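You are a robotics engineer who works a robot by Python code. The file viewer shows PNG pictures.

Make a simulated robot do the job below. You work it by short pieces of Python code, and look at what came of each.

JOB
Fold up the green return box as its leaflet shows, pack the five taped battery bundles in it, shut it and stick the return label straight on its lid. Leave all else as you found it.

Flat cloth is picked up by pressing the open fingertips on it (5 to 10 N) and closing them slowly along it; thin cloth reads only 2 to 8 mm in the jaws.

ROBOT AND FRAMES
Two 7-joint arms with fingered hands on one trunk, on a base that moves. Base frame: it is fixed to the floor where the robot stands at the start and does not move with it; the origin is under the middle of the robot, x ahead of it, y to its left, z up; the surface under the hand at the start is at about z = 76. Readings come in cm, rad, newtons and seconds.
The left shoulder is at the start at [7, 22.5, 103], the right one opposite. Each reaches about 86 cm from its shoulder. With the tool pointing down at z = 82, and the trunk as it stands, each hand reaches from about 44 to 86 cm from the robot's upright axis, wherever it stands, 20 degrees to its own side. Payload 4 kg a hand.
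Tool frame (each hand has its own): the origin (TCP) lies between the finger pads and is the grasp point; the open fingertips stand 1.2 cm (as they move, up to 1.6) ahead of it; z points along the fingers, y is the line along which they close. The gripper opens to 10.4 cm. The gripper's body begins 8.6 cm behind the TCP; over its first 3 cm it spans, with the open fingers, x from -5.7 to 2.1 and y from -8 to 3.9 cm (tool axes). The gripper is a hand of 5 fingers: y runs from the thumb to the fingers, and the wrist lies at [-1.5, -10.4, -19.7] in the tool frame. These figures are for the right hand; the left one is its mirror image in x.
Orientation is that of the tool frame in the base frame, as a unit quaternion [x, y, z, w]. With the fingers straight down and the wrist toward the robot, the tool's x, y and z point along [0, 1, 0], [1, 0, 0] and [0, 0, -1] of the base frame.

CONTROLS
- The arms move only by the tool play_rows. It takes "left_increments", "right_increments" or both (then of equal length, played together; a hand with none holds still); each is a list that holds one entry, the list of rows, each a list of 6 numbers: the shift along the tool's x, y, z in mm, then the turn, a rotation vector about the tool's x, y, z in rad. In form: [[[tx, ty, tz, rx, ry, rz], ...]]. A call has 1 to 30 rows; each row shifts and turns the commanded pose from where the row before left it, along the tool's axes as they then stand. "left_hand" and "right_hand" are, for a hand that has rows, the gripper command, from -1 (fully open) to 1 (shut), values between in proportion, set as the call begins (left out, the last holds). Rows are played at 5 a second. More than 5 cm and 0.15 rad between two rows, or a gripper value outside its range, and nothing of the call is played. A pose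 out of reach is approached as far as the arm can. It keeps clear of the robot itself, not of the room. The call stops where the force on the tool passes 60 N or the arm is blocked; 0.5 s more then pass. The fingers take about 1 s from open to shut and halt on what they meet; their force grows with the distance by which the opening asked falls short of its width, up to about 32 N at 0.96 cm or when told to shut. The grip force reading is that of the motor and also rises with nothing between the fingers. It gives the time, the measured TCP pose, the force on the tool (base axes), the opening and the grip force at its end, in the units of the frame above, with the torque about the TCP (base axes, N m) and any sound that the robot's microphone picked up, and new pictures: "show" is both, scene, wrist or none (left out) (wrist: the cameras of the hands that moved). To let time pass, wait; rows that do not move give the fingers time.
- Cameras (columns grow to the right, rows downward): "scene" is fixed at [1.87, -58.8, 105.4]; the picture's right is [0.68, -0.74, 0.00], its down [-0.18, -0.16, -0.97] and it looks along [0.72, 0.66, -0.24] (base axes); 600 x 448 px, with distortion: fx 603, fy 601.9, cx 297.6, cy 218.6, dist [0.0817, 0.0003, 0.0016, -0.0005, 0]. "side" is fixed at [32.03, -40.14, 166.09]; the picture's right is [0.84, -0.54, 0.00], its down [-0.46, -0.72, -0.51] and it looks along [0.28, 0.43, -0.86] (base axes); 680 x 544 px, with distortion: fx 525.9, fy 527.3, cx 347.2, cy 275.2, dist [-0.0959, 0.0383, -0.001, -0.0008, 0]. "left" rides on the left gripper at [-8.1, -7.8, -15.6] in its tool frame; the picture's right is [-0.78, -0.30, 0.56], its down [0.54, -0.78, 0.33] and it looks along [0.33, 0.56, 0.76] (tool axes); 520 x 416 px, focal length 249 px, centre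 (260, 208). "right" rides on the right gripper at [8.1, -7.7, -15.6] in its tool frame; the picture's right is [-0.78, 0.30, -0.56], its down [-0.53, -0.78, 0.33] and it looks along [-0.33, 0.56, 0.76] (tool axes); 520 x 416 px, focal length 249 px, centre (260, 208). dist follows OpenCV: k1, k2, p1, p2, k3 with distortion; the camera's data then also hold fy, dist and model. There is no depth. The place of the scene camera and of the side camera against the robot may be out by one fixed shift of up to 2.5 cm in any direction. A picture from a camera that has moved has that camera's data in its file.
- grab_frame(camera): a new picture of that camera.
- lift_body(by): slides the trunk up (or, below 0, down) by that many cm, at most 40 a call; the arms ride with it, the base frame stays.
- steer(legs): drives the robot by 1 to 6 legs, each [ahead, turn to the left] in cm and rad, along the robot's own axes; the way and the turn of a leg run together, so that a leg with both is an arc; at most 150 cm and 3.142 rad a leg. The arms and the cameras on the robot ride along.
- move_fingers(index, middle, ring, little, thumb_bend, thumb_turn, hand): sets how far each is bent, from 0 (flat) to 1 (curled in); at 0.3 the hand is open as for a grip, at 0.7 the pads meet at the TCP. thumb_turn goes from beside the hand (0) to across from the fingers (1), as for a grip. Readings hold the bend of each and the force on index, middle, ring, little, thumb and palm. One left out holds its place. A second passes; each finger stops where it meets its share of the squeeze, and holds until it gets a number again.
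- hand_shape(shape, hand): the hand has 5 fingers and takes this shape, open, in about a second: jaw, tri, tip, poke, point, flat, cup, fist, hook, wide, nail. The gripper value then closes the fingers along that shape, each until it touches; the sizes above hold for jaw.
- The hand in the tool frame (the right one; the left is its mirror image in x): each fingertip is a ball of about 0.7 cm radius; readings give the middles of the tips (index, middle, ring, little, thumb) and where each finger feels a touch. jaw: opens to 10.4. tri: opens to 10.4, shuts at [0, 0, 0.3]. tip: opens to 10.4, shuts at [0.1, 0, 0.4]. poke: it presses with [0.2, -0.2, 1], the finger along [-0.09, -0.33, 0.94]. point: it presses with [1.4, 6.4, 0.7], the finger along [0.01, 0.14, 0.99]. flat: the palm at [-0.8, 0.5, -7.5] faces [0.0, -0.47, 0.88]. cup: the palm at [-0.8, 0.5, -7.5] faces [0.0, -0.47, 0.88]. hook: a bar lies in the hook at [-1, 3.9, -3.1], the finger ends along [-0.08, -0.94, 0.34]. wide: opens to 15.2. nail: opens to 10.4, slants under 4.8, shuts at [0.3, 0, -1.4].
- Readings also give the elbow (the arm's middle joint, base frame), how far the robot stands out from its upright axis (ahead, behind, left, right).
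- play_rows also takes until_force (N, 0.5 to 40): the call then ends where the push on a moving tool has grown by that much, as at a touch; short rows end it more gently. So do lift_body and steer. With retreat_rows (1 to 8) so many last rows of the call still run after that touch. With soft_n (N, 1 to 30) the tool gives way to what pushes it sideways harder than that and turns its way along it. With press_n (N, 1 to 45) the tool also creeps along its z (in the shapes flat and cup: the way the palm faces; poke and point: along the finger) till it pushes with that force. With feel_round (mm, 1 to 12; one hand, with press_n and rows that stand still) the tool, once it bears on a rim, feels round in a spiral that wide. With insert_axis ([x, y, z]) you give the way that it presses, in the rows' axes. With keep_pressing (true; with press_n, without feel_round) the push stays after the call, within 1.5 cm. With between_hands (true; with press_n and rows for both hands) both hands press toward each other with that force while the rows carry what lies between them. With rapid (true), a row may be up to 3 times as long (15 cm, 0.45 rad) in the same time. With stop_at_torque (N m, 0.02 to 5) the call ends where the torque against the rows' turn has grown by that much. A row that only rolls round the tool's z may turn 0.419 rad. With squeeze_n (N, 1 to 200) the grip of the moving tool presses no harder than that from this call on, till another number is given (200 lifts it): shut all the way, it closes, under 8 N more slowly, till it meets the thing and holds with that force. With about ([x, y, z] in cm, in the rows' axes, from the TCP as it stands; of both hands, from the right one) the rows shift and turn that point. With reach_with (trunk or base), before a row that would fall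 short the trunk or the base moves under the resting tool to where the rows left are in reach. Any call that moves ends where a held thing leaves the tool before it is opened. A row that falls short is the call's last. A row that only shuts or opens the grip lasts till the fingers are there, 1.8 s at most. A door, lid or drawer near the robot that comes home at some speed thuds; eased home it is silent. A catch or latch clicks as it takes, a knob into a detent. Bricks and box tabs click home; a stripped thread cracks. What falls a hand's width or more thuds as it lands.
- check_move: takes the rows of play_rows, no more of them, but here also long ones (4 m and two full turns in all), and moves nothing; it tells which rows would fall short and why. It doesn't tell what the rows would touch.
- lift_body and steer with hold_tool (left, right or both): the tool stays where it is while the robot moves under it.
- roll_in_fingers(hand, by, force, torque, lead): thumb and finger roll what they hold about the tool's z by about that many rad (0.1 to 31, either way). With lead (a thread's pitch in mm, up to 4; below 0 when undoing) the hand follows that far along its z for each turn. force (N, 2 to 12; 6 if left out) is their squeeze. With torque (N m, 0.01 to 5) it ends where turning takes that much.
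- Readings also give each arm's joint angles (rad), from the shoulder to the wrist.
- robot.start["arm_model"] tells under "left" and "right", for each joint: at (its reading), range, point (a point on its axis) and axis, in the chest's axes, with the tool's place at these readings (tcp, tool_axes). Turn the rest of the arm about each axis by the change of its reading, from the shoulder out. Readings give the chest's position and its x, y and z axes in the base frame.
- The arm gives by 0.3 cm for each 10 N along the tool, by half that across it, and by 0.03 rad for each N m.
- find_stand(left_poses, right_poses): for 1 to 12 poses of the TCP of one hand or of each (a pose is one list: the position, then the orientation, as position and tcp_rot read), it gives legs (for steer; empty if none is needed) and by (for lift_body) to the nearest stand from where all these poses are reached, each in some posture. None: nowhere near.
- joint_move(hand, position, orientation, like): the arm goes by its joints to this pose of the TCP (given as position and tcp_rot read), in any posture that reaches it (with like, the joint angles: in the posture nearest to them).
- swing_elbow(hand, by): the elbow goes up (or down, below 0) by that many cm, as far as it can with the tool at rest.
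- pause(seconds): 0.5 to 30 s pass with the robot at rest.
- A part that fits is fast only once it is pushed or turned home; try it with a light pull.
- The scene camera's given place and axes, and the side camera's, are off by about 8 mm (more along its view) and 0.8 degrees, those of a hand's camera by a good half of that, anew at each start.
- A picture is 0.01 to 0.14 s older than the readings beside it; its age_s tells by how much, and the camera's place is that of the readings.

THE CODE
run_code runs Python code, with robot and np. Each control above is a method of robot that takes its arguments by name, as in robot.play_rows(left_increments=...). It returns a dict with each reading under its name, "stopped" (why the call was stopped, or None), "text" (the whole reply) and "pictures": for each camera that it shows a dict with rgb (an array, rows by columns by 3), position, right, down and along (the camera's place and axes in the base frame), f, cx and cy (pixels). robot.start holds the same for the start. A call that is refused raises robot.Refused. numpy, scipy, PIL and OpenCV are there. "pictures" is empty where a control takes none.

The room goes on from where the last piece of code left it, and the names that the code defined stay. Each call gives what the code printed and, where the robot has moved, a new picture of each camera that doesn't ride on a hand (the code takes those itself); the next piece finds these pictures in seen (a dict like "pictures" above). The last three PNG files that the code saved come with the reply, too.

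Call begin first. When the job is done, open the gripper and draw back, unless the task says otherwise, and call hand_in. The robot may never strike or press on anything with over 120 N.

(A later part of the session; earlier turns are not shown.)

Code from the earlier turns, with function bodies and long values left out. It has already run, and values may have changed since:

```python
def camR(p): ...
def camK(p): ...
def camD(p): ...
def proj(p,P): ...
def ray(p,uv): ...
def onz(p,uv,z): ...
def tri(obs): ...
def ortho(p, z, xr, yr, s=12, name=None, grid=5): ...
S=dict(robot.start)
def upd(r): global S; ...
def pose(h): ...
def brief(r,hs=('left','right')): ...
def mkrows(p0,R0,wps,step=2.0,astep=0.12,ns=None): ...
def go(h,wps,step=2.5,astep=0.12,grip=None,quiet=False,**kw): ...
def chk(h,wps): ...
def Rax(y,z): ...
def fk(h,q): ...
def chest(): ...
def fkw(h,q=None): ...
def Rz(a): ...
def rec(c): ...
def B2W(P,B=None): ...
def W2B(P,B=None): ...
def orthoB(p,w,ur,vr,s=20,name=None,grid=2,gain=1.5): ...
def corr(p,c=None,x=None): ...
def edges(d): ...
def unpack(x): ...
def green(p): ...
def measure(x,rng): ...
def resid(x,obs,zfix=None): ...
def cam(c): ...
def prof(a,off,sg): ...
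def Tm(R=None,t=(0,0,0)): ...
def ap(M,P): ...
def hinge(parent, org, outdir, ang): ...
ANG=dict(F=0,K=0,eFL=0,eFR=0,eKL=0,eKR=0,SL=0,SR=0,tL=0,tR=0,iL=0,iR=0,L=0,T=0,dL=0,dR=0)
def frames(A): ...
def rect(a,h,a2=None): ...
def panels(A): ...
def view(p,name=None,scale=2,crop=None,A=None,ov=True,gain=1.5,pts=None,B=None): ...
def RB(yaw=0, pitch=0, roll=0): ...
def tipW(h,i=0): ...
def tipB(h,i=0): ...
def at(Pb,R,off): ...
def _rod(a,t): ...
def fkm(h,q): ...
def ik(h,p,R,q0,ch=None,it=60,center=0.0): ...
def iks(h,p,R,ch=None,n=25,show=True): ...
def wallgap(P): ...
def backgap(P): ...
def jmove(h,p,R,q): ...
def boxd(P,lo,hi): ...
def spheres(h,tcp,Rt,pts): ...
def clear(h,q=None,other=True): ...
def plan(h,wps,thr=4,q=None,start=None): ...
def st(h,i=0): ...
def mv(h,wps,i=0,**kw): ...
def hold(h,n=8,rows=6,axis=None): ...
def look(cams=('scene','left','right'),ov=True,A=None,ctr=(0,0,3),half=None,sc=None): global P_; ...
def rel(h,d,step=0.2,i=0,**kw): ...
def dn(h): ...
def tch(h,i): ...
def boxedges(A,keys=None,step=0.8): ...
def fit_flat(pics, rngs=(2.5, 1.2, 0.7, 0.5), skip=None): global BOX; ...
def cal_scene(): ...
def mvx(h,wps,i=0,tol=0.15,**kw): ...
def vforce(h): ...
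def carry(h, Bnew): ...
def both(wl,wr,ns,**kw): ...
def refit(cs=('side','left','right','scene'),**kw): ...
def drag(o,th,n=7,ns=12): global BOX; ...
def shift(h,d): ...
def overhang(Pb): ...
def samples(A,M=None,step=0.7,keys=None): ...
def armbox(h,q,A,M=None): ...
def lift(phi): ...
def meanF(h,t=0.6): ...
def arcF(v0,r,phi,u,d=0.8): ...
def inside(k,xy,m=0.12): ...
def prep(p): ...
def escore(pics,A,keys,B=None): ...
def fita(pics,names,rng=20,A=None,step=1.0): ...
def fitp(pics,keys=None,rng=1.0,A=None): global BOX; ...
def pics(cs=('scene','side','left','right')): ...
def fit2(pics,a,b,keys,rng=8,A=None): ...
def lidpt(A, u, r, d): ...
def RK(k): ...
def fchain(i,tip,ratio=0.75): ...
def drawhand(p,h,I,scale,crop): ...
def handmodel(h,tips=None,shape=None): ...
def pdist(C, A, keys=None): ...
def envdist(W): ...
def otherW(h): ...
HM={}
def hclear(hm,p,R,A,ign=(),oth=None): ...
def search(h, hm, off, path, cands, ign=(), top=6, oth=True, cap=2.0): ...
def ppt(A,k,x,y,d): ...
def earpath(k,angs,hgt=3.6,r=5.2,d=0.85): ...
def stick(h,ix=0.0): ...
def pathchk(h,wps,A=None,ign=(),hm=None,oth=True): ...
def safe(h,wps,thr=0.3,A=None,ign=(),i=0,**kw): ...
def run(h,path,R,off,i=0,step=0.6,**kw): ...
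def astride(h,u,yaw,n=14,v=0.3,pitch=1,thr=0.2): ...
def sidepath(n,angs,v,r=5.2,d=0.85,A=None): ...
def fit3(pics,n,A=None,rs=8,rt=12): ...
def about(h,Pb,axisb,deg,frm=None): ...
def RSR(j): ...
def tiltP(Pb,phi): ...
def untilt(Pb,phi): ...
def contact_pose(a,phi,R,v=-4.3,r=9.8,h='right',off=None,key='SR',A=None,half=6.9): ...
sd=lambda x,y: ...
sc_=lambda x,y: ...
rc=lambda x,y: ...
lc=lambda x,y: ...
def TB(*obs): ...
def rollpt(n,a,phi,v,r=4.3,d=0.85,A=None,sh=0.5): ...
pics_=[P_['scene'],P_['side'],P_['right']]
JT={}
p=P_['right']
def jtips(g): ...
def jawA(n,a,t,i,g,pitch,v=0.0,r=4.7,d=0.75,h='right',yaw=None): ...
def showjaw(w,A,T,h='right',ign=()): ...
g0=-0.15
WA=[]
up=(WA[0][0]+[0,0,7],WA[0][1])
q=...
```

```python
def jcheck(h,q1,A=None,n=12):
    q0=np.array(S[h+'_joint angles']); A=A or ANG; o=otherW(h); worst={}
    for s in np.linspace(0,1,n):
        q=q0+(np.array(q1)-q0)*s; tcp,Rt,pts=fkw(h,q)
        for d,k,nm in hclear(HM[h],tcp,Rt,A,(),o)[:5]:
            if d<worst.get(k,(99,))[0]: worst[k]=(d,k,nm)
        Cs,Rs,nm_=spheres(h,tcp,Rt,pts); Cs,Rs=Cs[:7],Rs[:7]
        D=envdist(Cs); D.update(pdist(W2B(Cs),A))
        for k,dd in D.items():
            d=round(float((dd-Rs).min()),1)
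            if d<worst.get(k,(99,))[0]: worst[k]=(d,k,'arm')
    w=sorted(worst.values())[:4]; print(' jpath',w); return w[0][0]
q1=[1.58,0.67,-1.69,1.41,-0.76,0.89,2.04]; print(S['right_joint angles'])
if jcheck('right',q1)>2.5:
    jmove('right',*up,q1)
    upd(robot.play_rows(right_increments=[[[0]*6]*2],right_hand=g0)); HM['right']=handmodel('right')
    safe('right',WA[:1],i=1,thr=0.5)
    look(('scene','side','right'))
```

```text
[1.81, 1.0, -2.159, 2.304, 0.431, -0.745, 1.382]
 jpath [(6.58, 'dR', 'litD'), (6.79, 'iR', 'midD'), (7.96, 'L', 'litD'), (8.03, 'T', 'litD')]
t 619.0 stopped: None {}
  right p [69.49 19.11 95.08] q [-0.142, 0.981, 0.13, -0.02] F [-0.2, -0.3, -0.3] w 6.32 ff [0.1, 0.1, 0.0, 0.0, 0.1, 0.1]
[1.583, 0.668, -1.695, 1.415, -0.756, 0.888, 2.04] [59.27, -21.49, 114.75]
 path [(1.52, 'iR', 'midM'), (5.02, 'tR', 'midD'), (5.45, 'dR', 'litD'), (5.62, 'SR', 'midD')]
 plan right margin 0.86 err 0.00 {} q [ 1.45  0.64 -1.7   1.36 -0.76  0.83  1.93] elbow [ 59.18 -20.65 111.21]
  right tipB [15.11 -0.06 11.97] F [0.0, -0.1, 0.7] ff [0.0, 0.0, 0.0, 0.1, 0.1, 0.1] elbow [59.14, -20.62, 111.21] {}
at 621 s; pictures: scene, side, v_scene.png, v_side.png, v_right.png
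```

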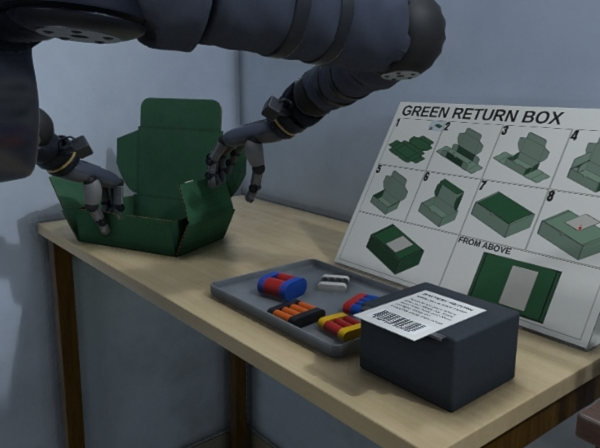

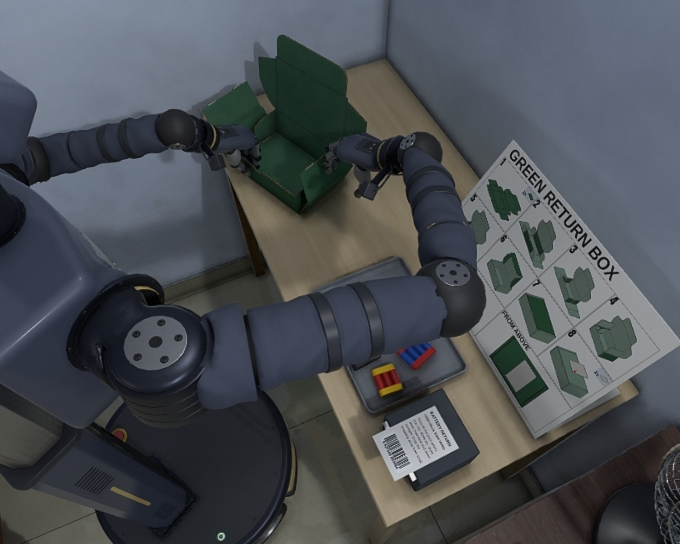

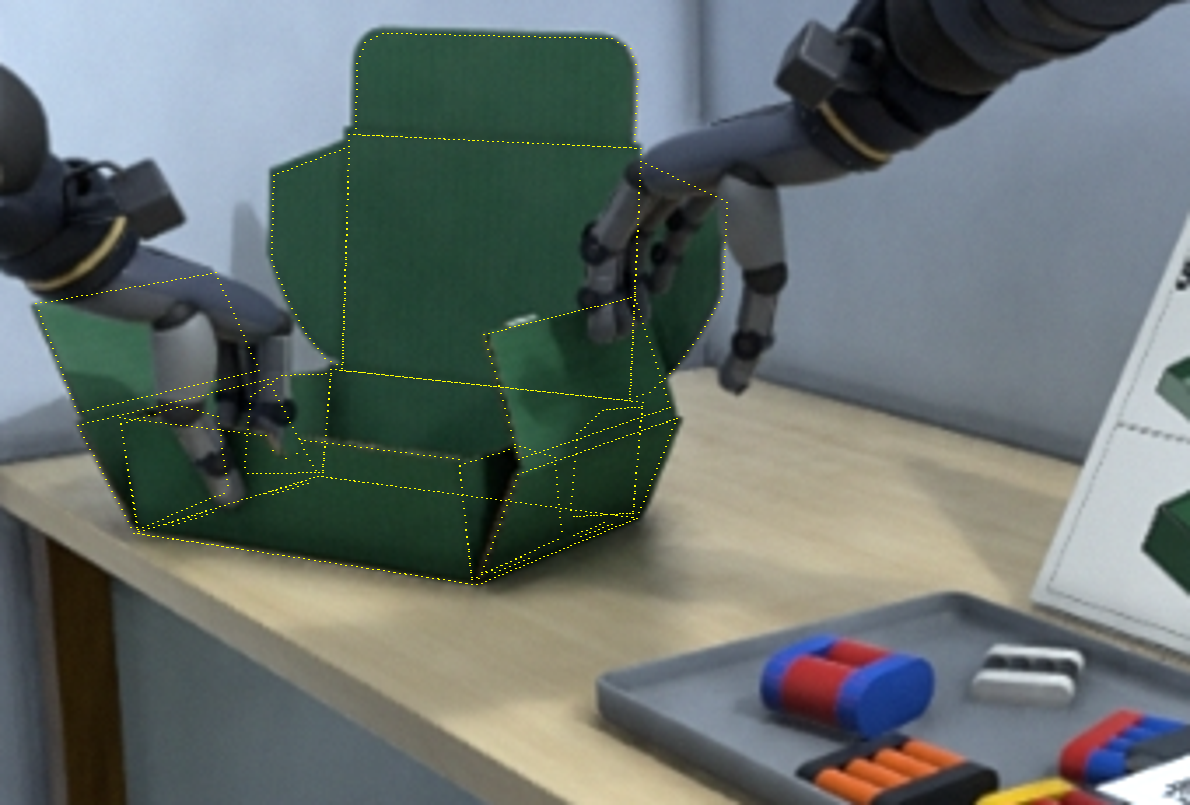

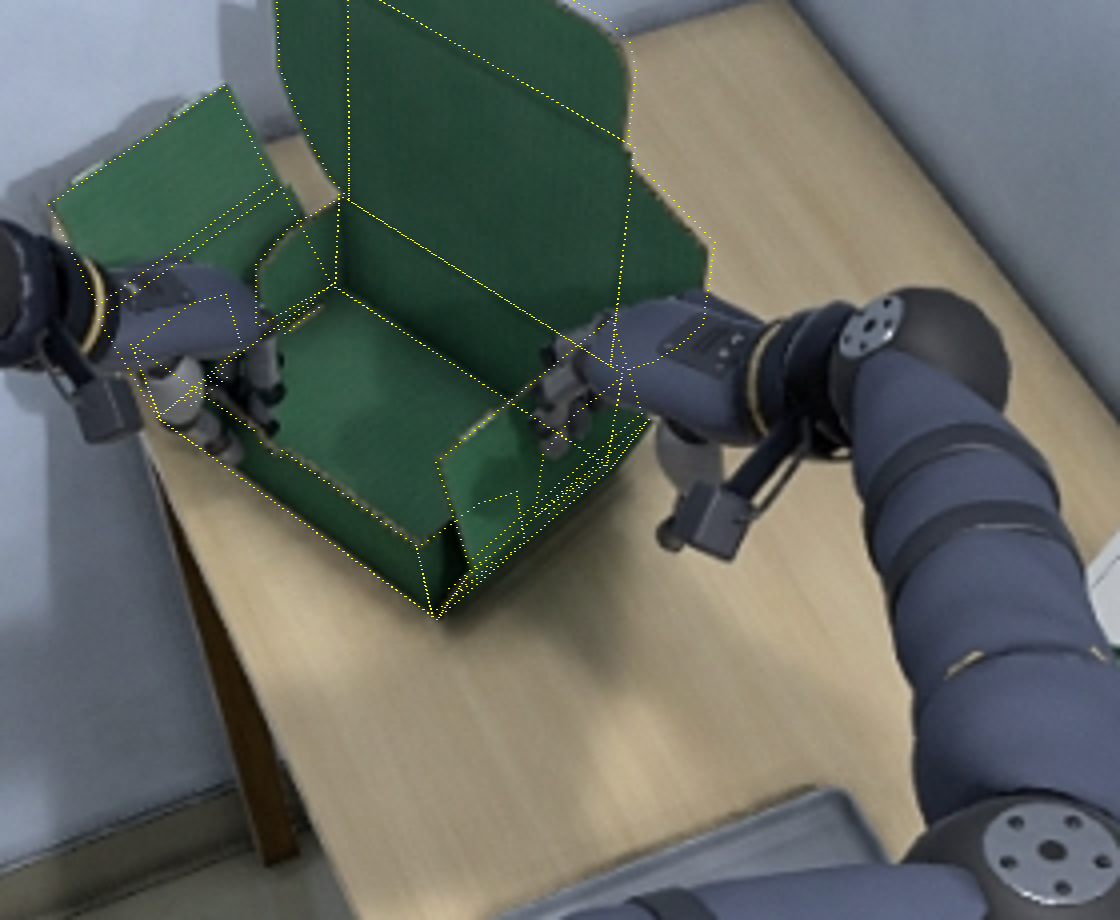

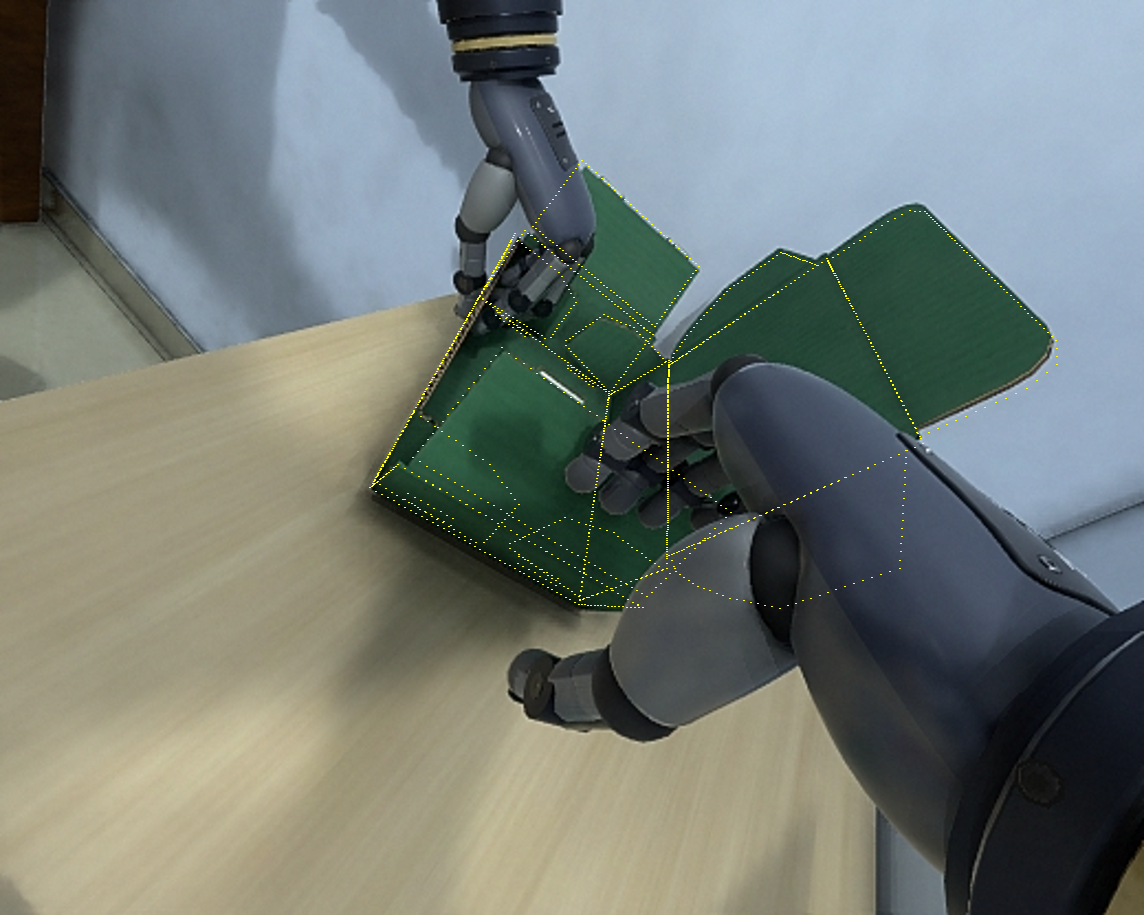

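```python
mv('right',WA[1:],i=1,step=0.5,until_force=8); st('left'); print(S['right_fingertips'],tipB('right',4))
look(('scene','side','right'),A=dict(ANG,SR=90,tR=90,iR=0))
```

```text
right tipB [ 5.83 -0.03  7.27] F [0.4, 0.3, 2.8] ff [0.1, 1.8, 0.1, 0.1, 0.0, 0.0] elbow [59.18, -13.73, 106.26] {}
  left tipB [-3.12 -6.62  2.88] F [0.0, 1.4, 3.8] ff [18.3, 5.6, 4.5, 0.0, 28.1, 0.0] elbow [17.76, 53.45, 92.24] {}
[[0.57, 3.71, 0.47], [-1.0, 3.71, 0.41], [-2.67, 3.82, 0.08], [-4.31, 3.98, -1.2], [0.0, -3.84, 0.36]] [12.96 -0.96  4.75]
at 627 s; pictures: scene, side, v_scene.png, v_side.png, v_right.png
```

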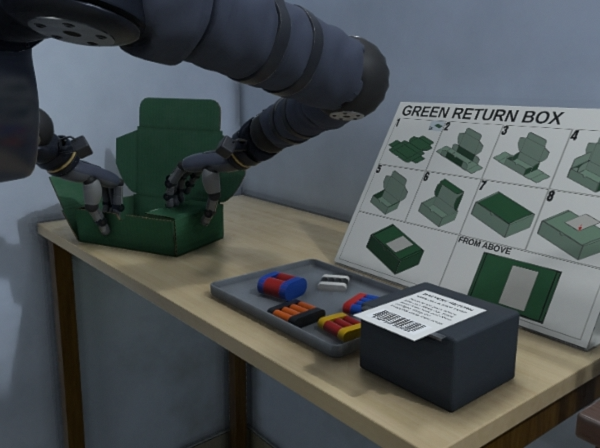

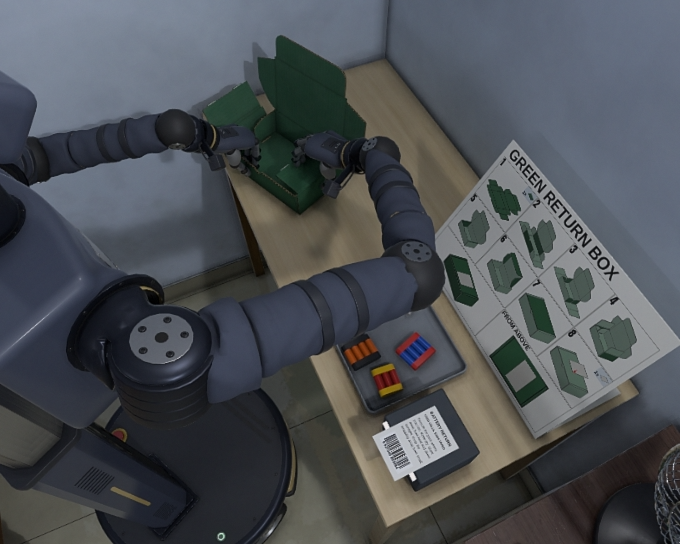

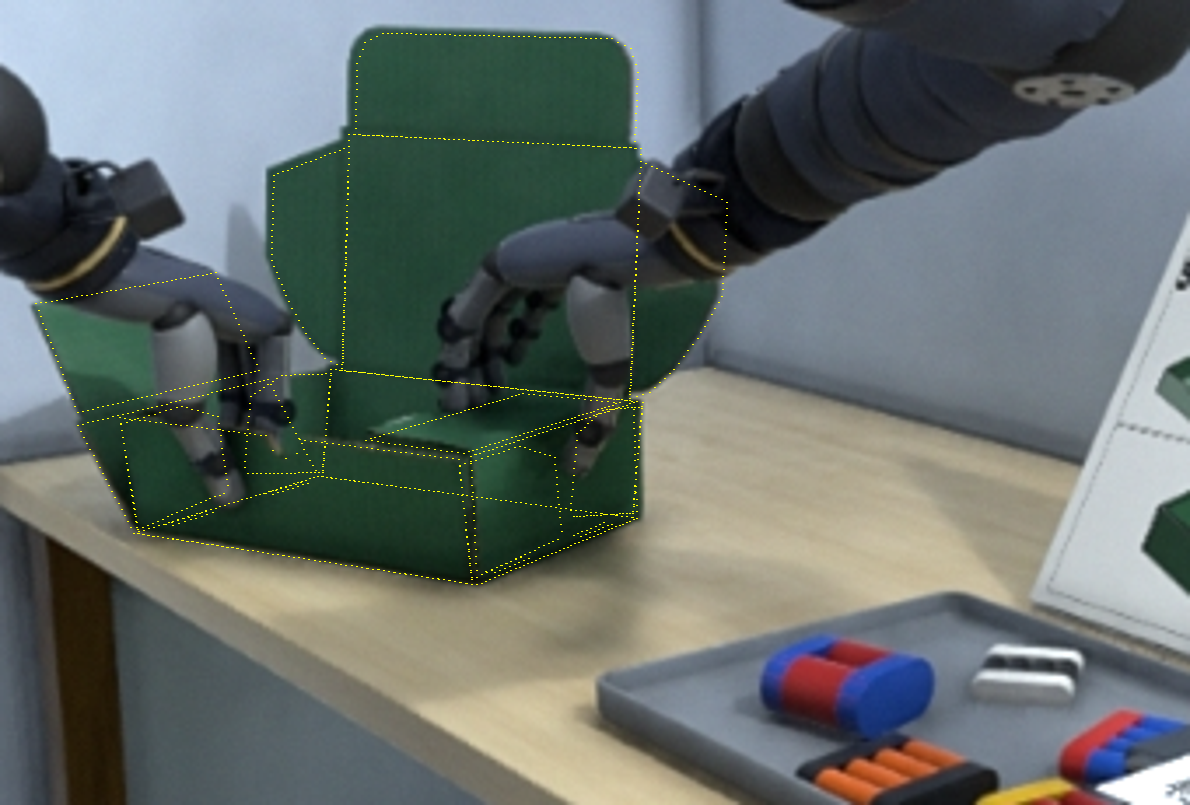

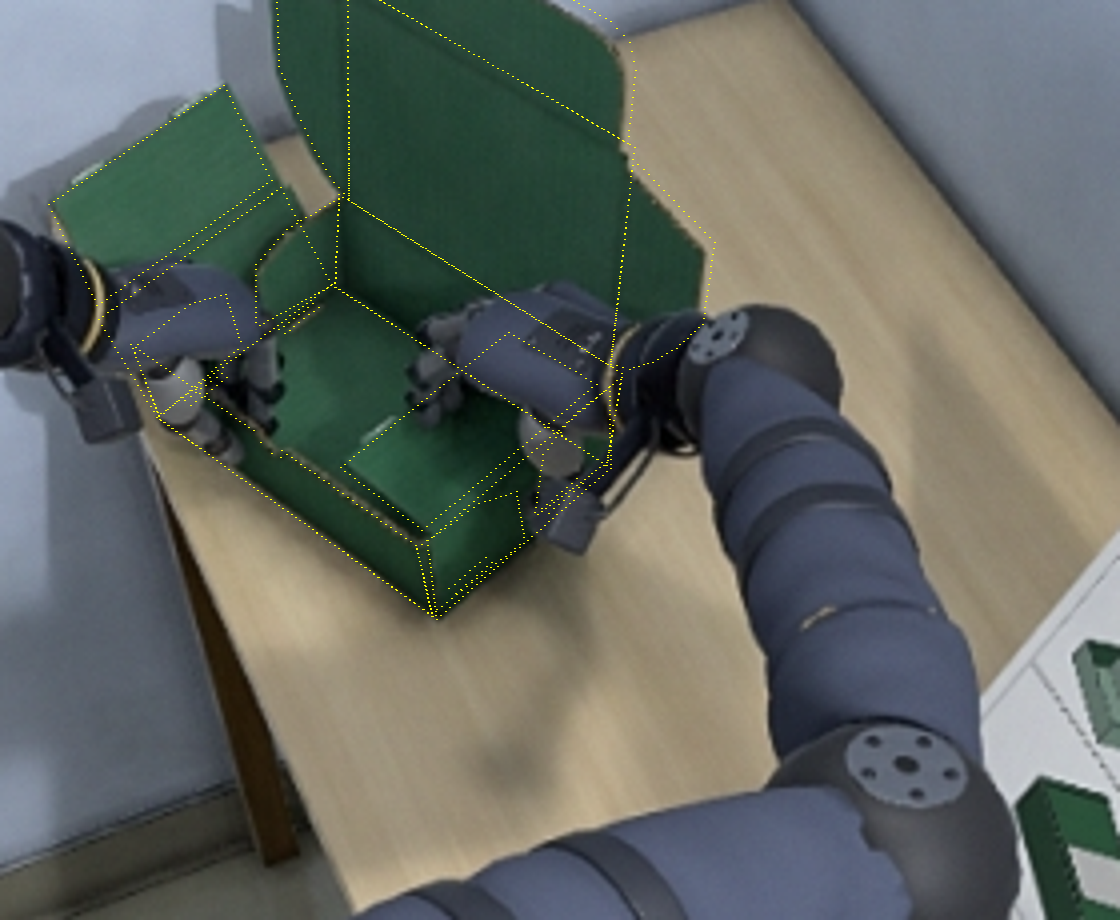

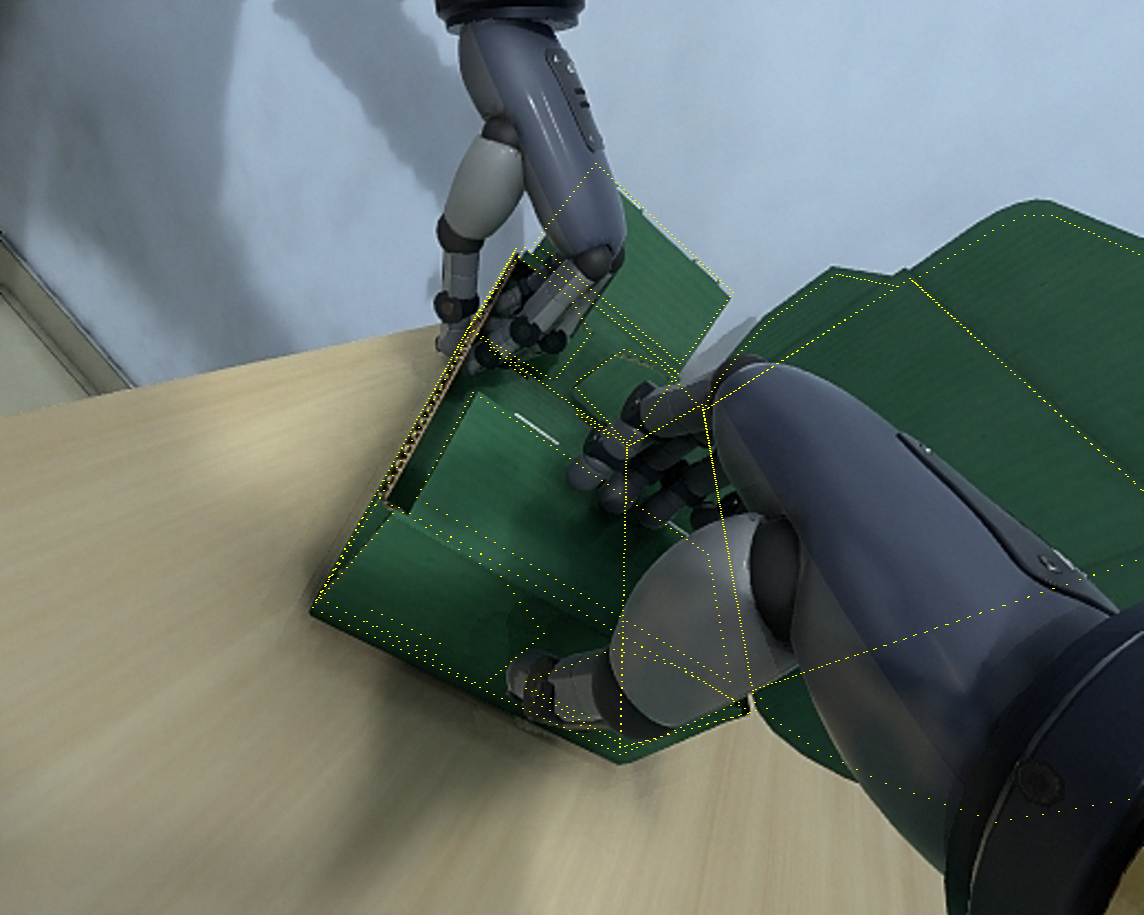

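```python
def rollstep(n,i,pitch,r=4.5,d=0.75,ut=12.2,h='right',v=0.0):
    A=dict(ANG); A['S'+n]=90; A['t'+n]=90; A['i'+n]=i; s=1 if n=='R' else -1
    Pf=ppt(A,'i'+n,-s*v,r,d); D=(ut-s*Pf[0])/np.cos(np.radians(pitch)); g=float(np.clip((6.65-D)/5.25,-1,1))
    w,A,T=jawA(n,90,90,i,g,pitch,v=v,r=r,d=d,h=h); return w,A,T,g
RS=[]
for i,pt in ((3,20),(15,16),(28,12),(40,9),(52,7),(63,5),(73,4),(82,3),(90,2)):
    w,A,T,g=rollstep('R',i,pt); print(i,'g %.2f'%g,end=''); showjaw(w,A,T,ign=[('eFR','thD'),('eKR','thD')]); RS.append((w,A,g))
```

```text
3 g 0.02  f [6.1 0.  7. ] th [12.2 -1.1  4.8] [(-0.04, 'iR', 'midD'), (0.07, 'SR', 'thD'), (0.91, 'tR', 'thD'), (1.25, 'eFR', 'thP'), (2.42, 'eKR', 'thP')]
15 g 0.05  f [6.1 0.  6. ] th [12.2 -1.1  4.3] [(-0.04, 'iR', 'midD'), (0.09, 'SR', 'thD'), (1.0, 'eFR', 'thP'), (1.13, 'tR', 'thD'), (2.31, 'eKR', 'thP')]
28 g 0.11  f [ 6.3 -0.   5. ] th [12.2 -1.1  3.8] [(-0.04, 'iR', 'ixD'), (0.14, 'SR', 'thD'), (0.83, 'eFR', 'thP'), (1.29, 'tR', 'thP'), (2.23, 'eKR', 'thP')]
40 g 0.20  f [6.7 0.  4.2] th [12.3 -1.2  3.4] [(-0.07, 'iR', 'ixD'), (0.21, 'SR', 'thD'), (0.79, 'eFR', 'thP'), (1.47, 'tR', 'thP'), (2.2, 'eKR', 'thP')]
52 g 0.31  f [7.2 0.  3.4] th [12.4 -1.2  3. ] [(-0.11, 'iR', 'ixD'), (0.28, 'SR', 'thD'), (0.85, 'eFR', 'thP'), (1.74, 'tR', 'thP'), (2.19, 'eKR', 'thP')]
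63 g 0.44  f [7.9 0.  2.8] th [12.3 -1.1  2.6] [(-0.04, 'iR', 'midD'), (0.22, 'SR', 'thD'), (0.8, 'eFR', 'thP'), (1.72, 'tR', 'thP'), (2.01, 'table', 'thD')]
73 g 0.57  f [ 8.6 -0.   2.4] th [12.3 -1.   2.2] [(-0.04, 'iR', 'midD'), (0.17, 'SR', 'thD'), (0.78, 'eFR', 'thP'), (1.66, 'table', 'thD'), (1.68, 'base', 'thD')]
82 g 0.70  f [9.2 0.  2.1] th [12.2 -1.1  2. ] [(-0.04, 'iR', 'midD'), (0.13, 'SR', 'thD'), (0.82, 'eFR', 'thP'), (1.42, 'base', 'midD'), (1.5, 'eKR', 'ringD')]
90 g 0.82  f [9.8 0.  2. ] th [12.2 -1.2  2. ] [(-0.06, 'iR', 'ixD'), (0.11, 'SR', 'thD'), (0.86, 'eKR', 'ringD'), (0.87, 'eFR', 'thP'), (1.27, 'base', 'midD')]
at 627 s; pictures: none, as the robot has not moved
```

```python
def dostep(h,w,g,lim=14,**kw):
    r=mv(h,[w],i=1,step=0.4,grip=g,**kw); print('    thumb',tipB(h,4),'w',S[h+'_grip_width'],{k:v for k,v in r.items() if 'sound' in k})
    return max(S[h+'_finger forces'])<lim and np.linalg.norm(S[h+'_contact_force'])<lim and not r['stopped']
for w,A,g in RS[:5]:
    if not dostep('right',w,g): break
st('left'); look(('scene','side','right'),A=A)
```

```text
right tipB [6.39 0.15 7.1 ] F [1.4, -2.9, -1.3] ff [2.3, 0.1, 0.0, 0.0, 4.6, 0.1] elbow [59.53, -13.7, 106.03] {}
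    thumb [11.87 -0.93  5.18] w 4.65 {}
  right tipB [5.91 0.06 6.08] F [0.3, 0.1, 2.2] ff [0.1, 2.0, 0.0, 0.0, 0.1, 0.0] elbow [59.71, -12.53, 107.08] {}
    thumb [12.1  -1.1   4.47] w 4.96 {}
  right tipB [ 6.17 -0.08  5.03] F [0.3, -0.6, 2.2] ff [0.1, 2.4, 0.1, 0.0, 0.0, 0.0] elbow [59.88, -11.75, 108.07] {}
    thumb [12.48 -1.03  3.78] w 4.71 {}
  right tipB [6.74 0.07 4.32] F [0.6, 1.5, 2.4] ff [1.6, 1.4, 0.1, 0.1, 1.9, 0.0] elbow [59.85, -10.76, 108.91] {}
    thumb [11.86 -1.    3.52] w 3.87 {}
  right tipB [7.04 0.03 3.58] F [-0.5, 1.1, 3.3] ff [1.7, 0.4, 0.6, 0.1, 0.0, 0.0] elbow [59.85, -10.49, 109.24] {}
    thumb [12.17 -1.08  2.92] w 3.64 {}
  left tipB [-3.12 -6.42  2.85] F [1.2, 1.5, 3.8] ff [20.0, 5.8, 3.5, 0.0, 27.4, 0.0] elbow [17.76, 53.45, 92.24] {}
at 632 s; pictures: scene, side, v_scene.png, v_side.png, v_right.png
```

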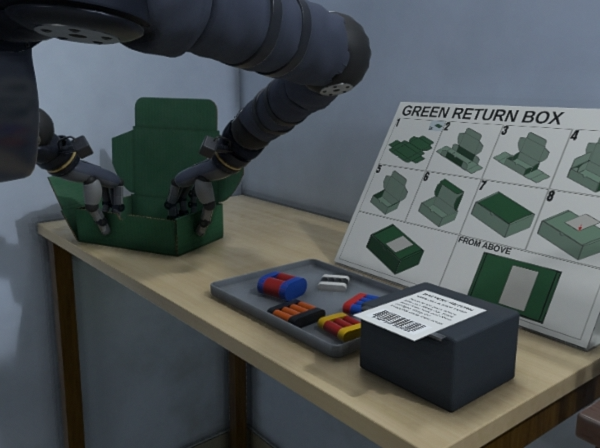

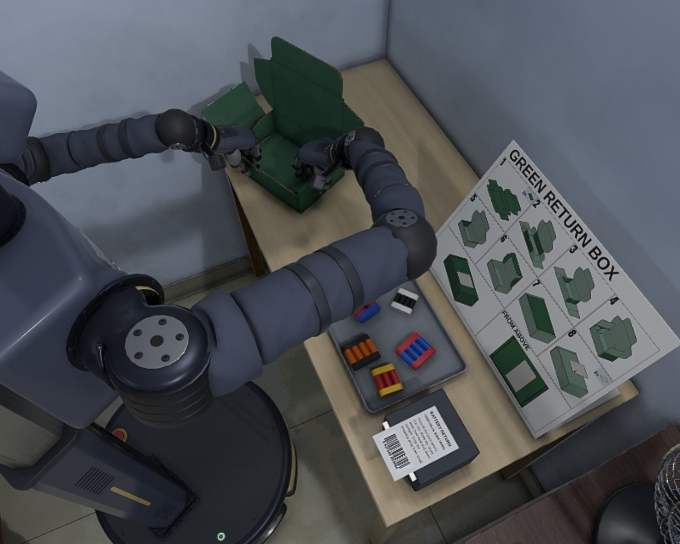

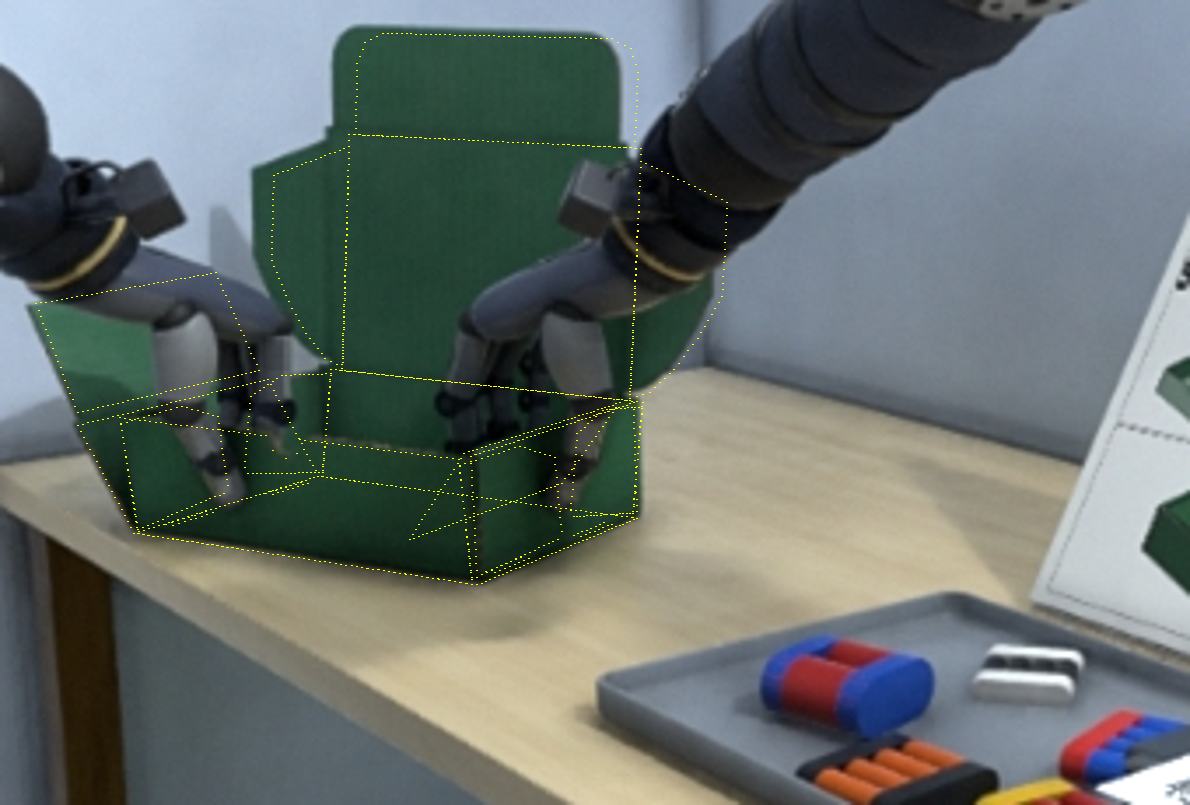

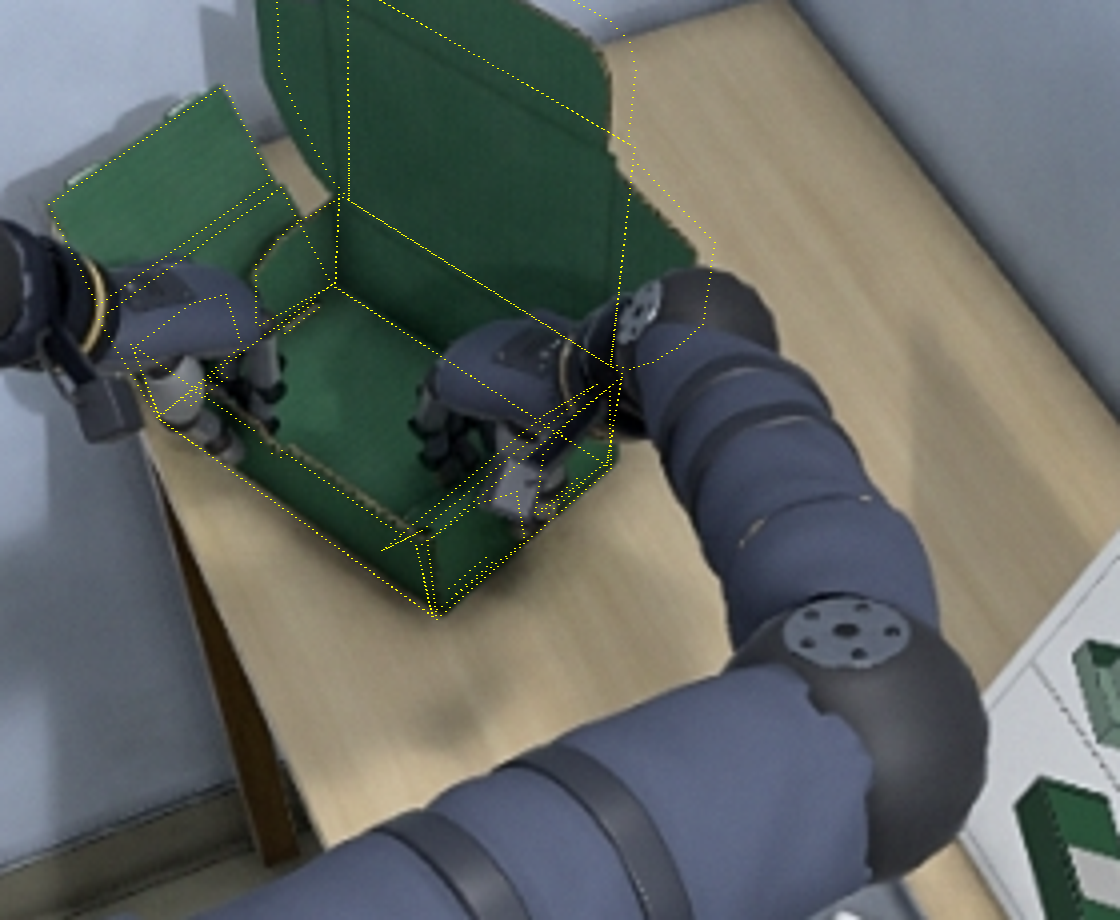

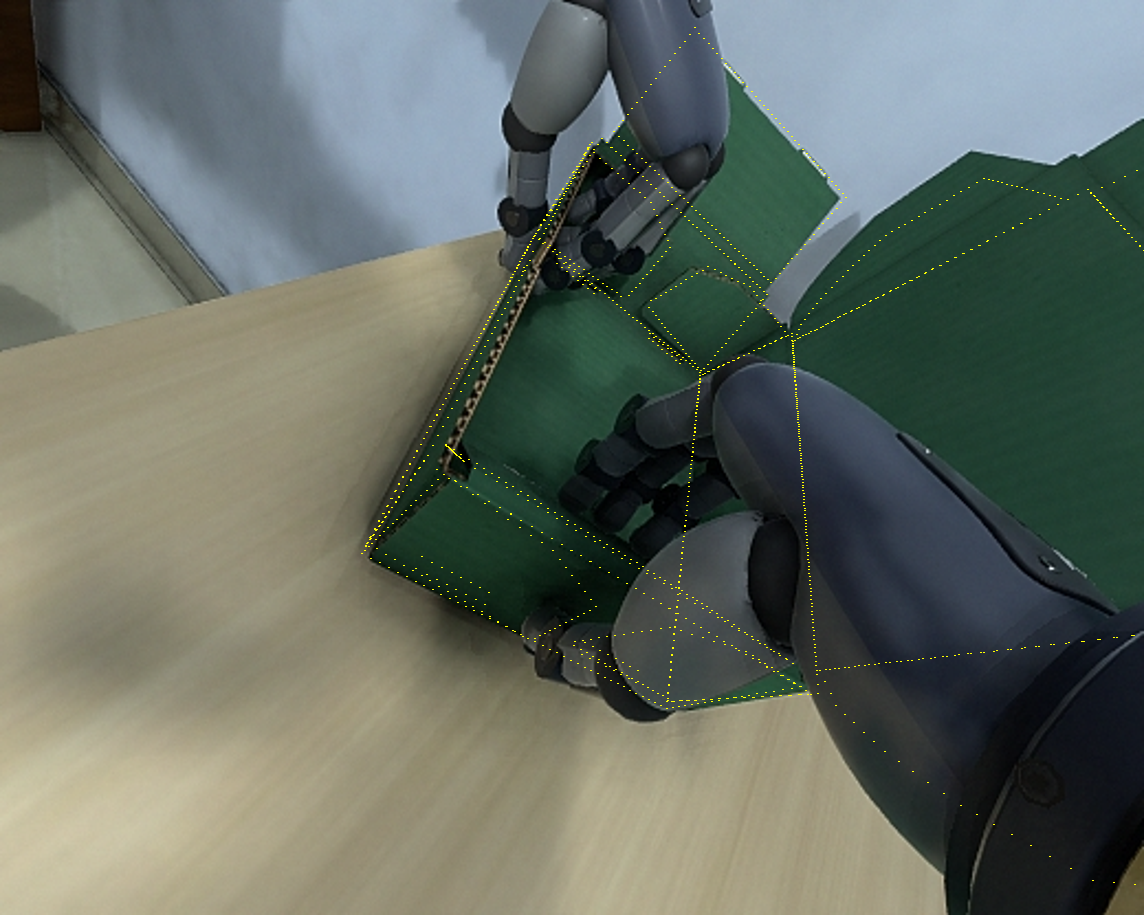

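```python
for w,A,g in RS[5:]:
    ok=dostep('right',w,g)
    print([l for l in S['text'].split('\n') if 'sound' in l or 'click' in l or 'heard' in l])
    if not ok: break
st('left'); look(('scene','side','left'),A=A,ov=False)
```

```text
right tipB [ 7.66 -0.06  2.89] F [-0.1, -1.2, 1.8] ff [2.3, 0.6, 0.1, 0.0, 2.3, 0.0] elbow [59.71, -9.56, 109.51] {}
    thumb [11.95 -1.2   2.69] w 3.28 {}
[]
  right tipB [8.23 0.06 2.54] F [0.6, -3.4, 2.3] ff [2.6, 0.4, 0.1, 0.0, 6.4, 0.1] elbow [59.79, -9.67, 109.58] {}
    thumb [11.82 -1.13  2.54] w 2.87 {}
[]
  right tipB [ 8.53 -0.06  2.51] F [-0.7, -1.3, 7.8] ff [10.3, 4.9, 1.0, 0.1, 15.8, 0.0] elbow [60.07, -9.66, 109.8] {}
    thumb [11.83 -1.17  2.41] w 2.34 {}
[]
  left tipB [-3.09 -6.5   2.83] F [2.4, -0.1, 2.1] ff [20.7, 5.9, 2.4, 0.1, 26.7, 0.0] elbow [17.8, 53.52, 92.58] {}
at 634 s; pictures: scene, side, v_scene.png, v_side.png, v_left.png
```

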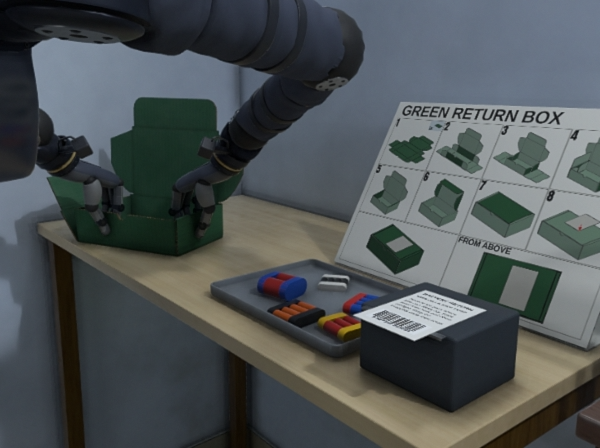

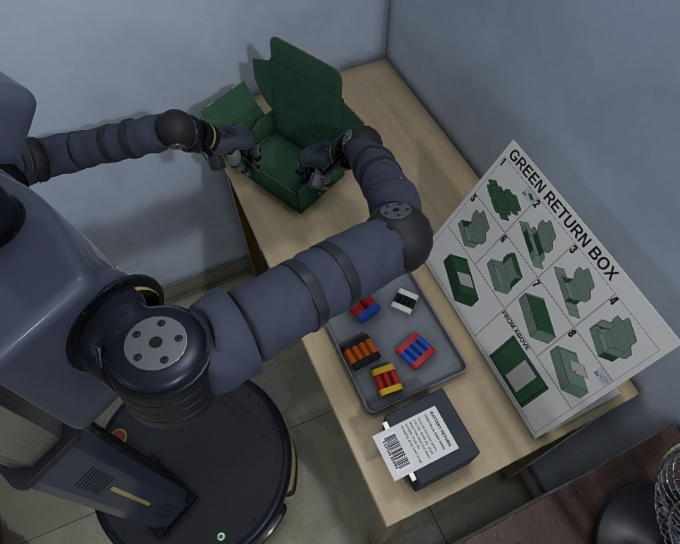

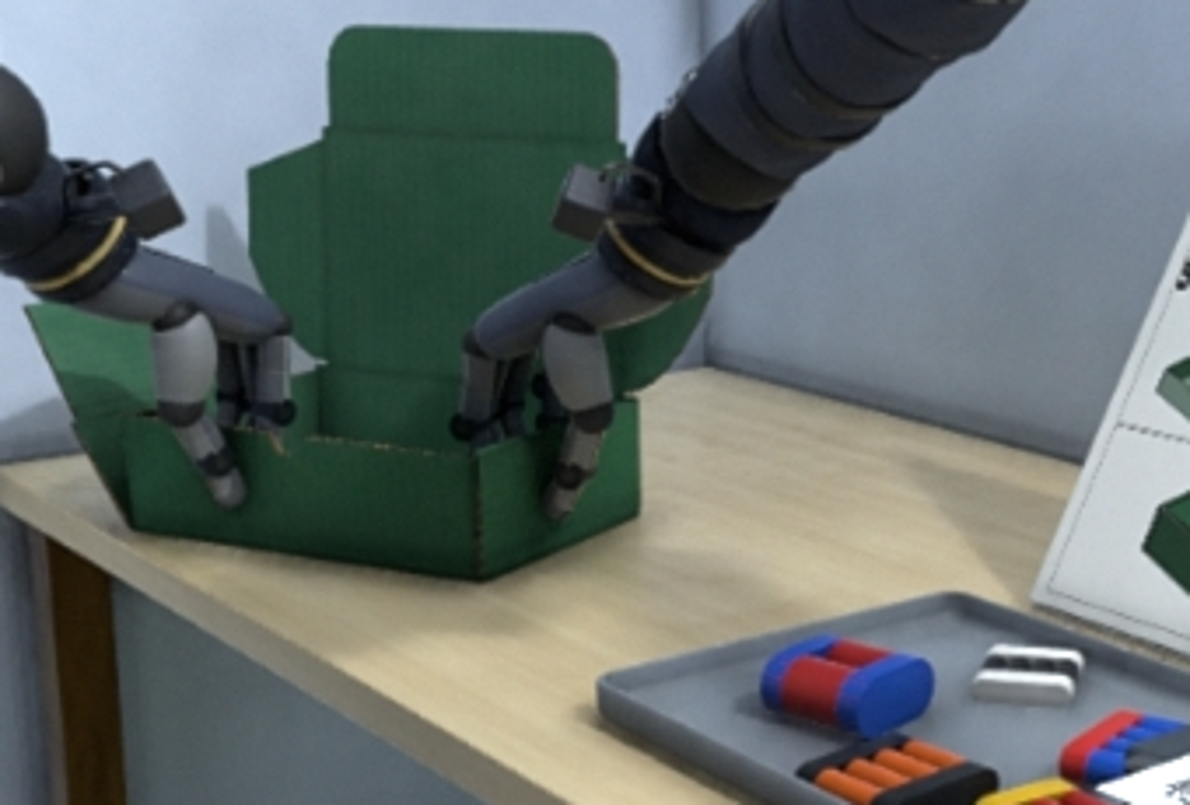

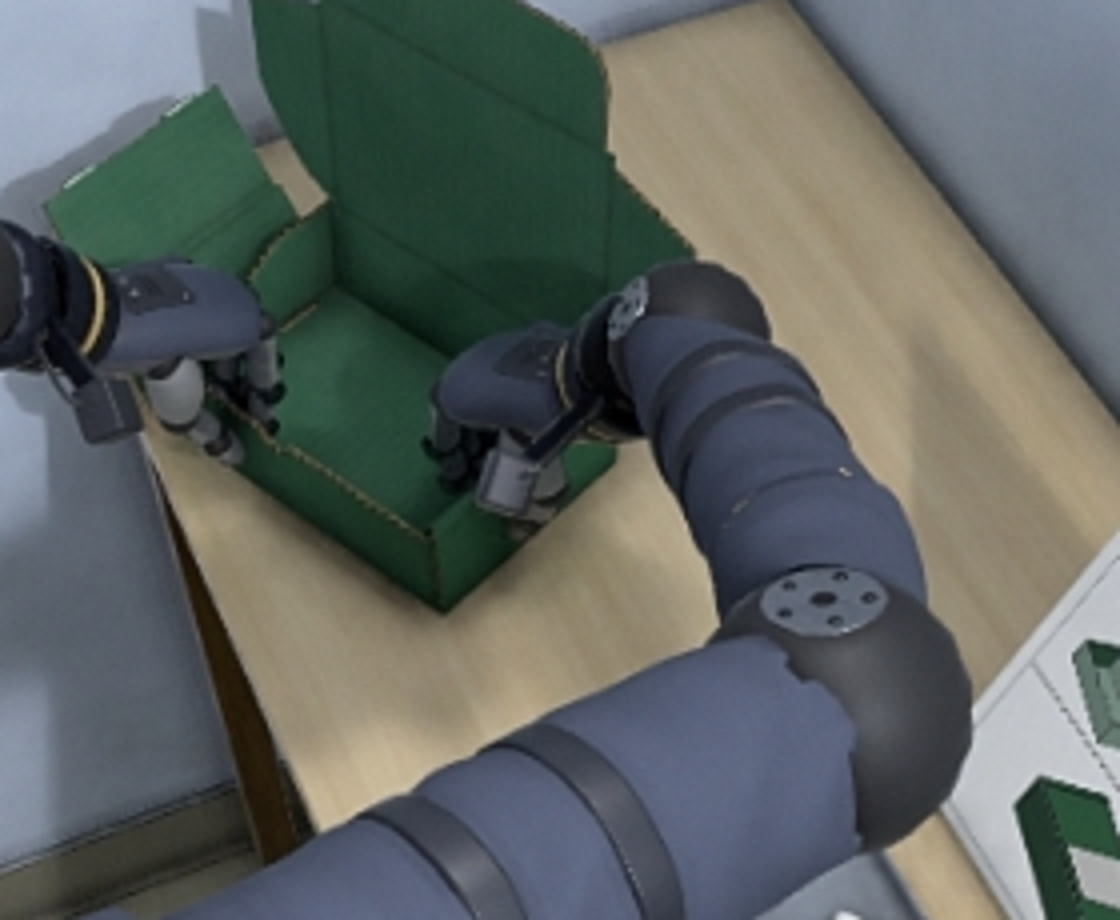

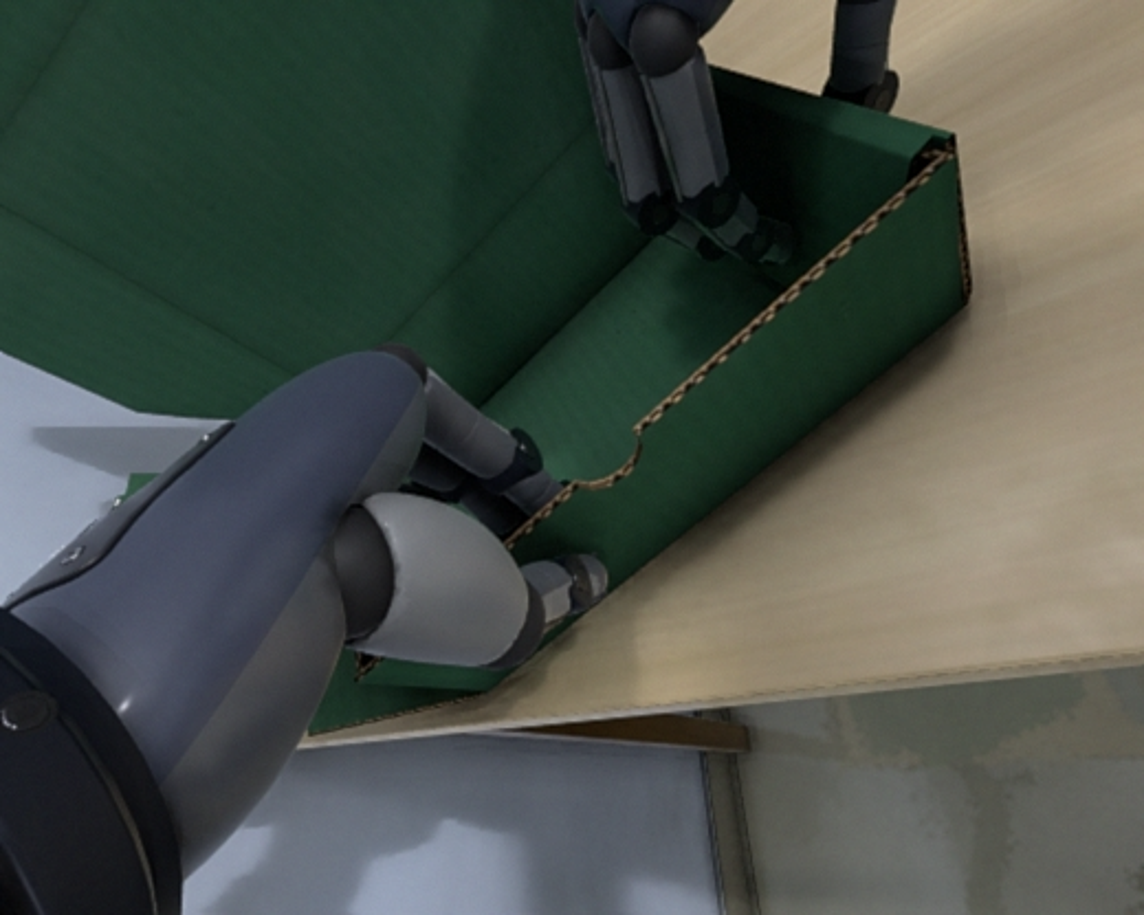

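```python
p,R=pose('right'); print(W2B(p))
R=RB(90,6); w=(B2W((10.85,-1.1,2.75)),R)
r=mv('right',[w],i=1,step=0.2); print(tipB('right',4),S['right_grip_width'],meanF('right') if 0 else '')
r=upd(robot.play_rows(right_increments=[[[0]*6]*3],right_hand=0.84)); st('right',1); print(tipB('right',4),S['right_grip_width'],S['right_grasp_force']); print([l for l in r['text'].split('\n') if not l.startswith(('left_','right_'))])
look(('left',),ov=False)
```

```text
[10.53 -1.15  2.68]
  right tipB [8.54 0.08 2.48] F [-2.0, 3.0, 4.6] ff [12.6, 6.0, 1.7, 0.2, 17.8, 0.1] elbow [59.85, -10.46, 108.92] {}
[11.71 -0.96  2.47] 2.15 
  right tipB [ 8.7  -0.03  2.67] F [-1.1, 1.1, 5.1] ff [15.7, 7.7, 2.8, 1.5, 26.5, 0.1] elbow [59.85, -10.46, 108.92] {}
[11.77 -1.03  2.44] 1.94 32.2
['t: 636.1', "right joints allow a turn about the tool's z of: [0.524, -0.873]", 'trunk travel left (down, up): [-64.4, 29.6]', 'robot x, y, heading: [12.99, 6.31, 0.344]', 'stands out: [64.2, 27.0, 50.8, 39.2]', 'chest position: [13.0, 6.03, 114.71]', 'chest axes: [[0.9415, 0.3371, 0.0006], [-0.3371, 0.9415, -0.0001], [-0.0006, -0.0001, 1.0]]']
at 637 s; pictures: scene, side, v_left.png
```

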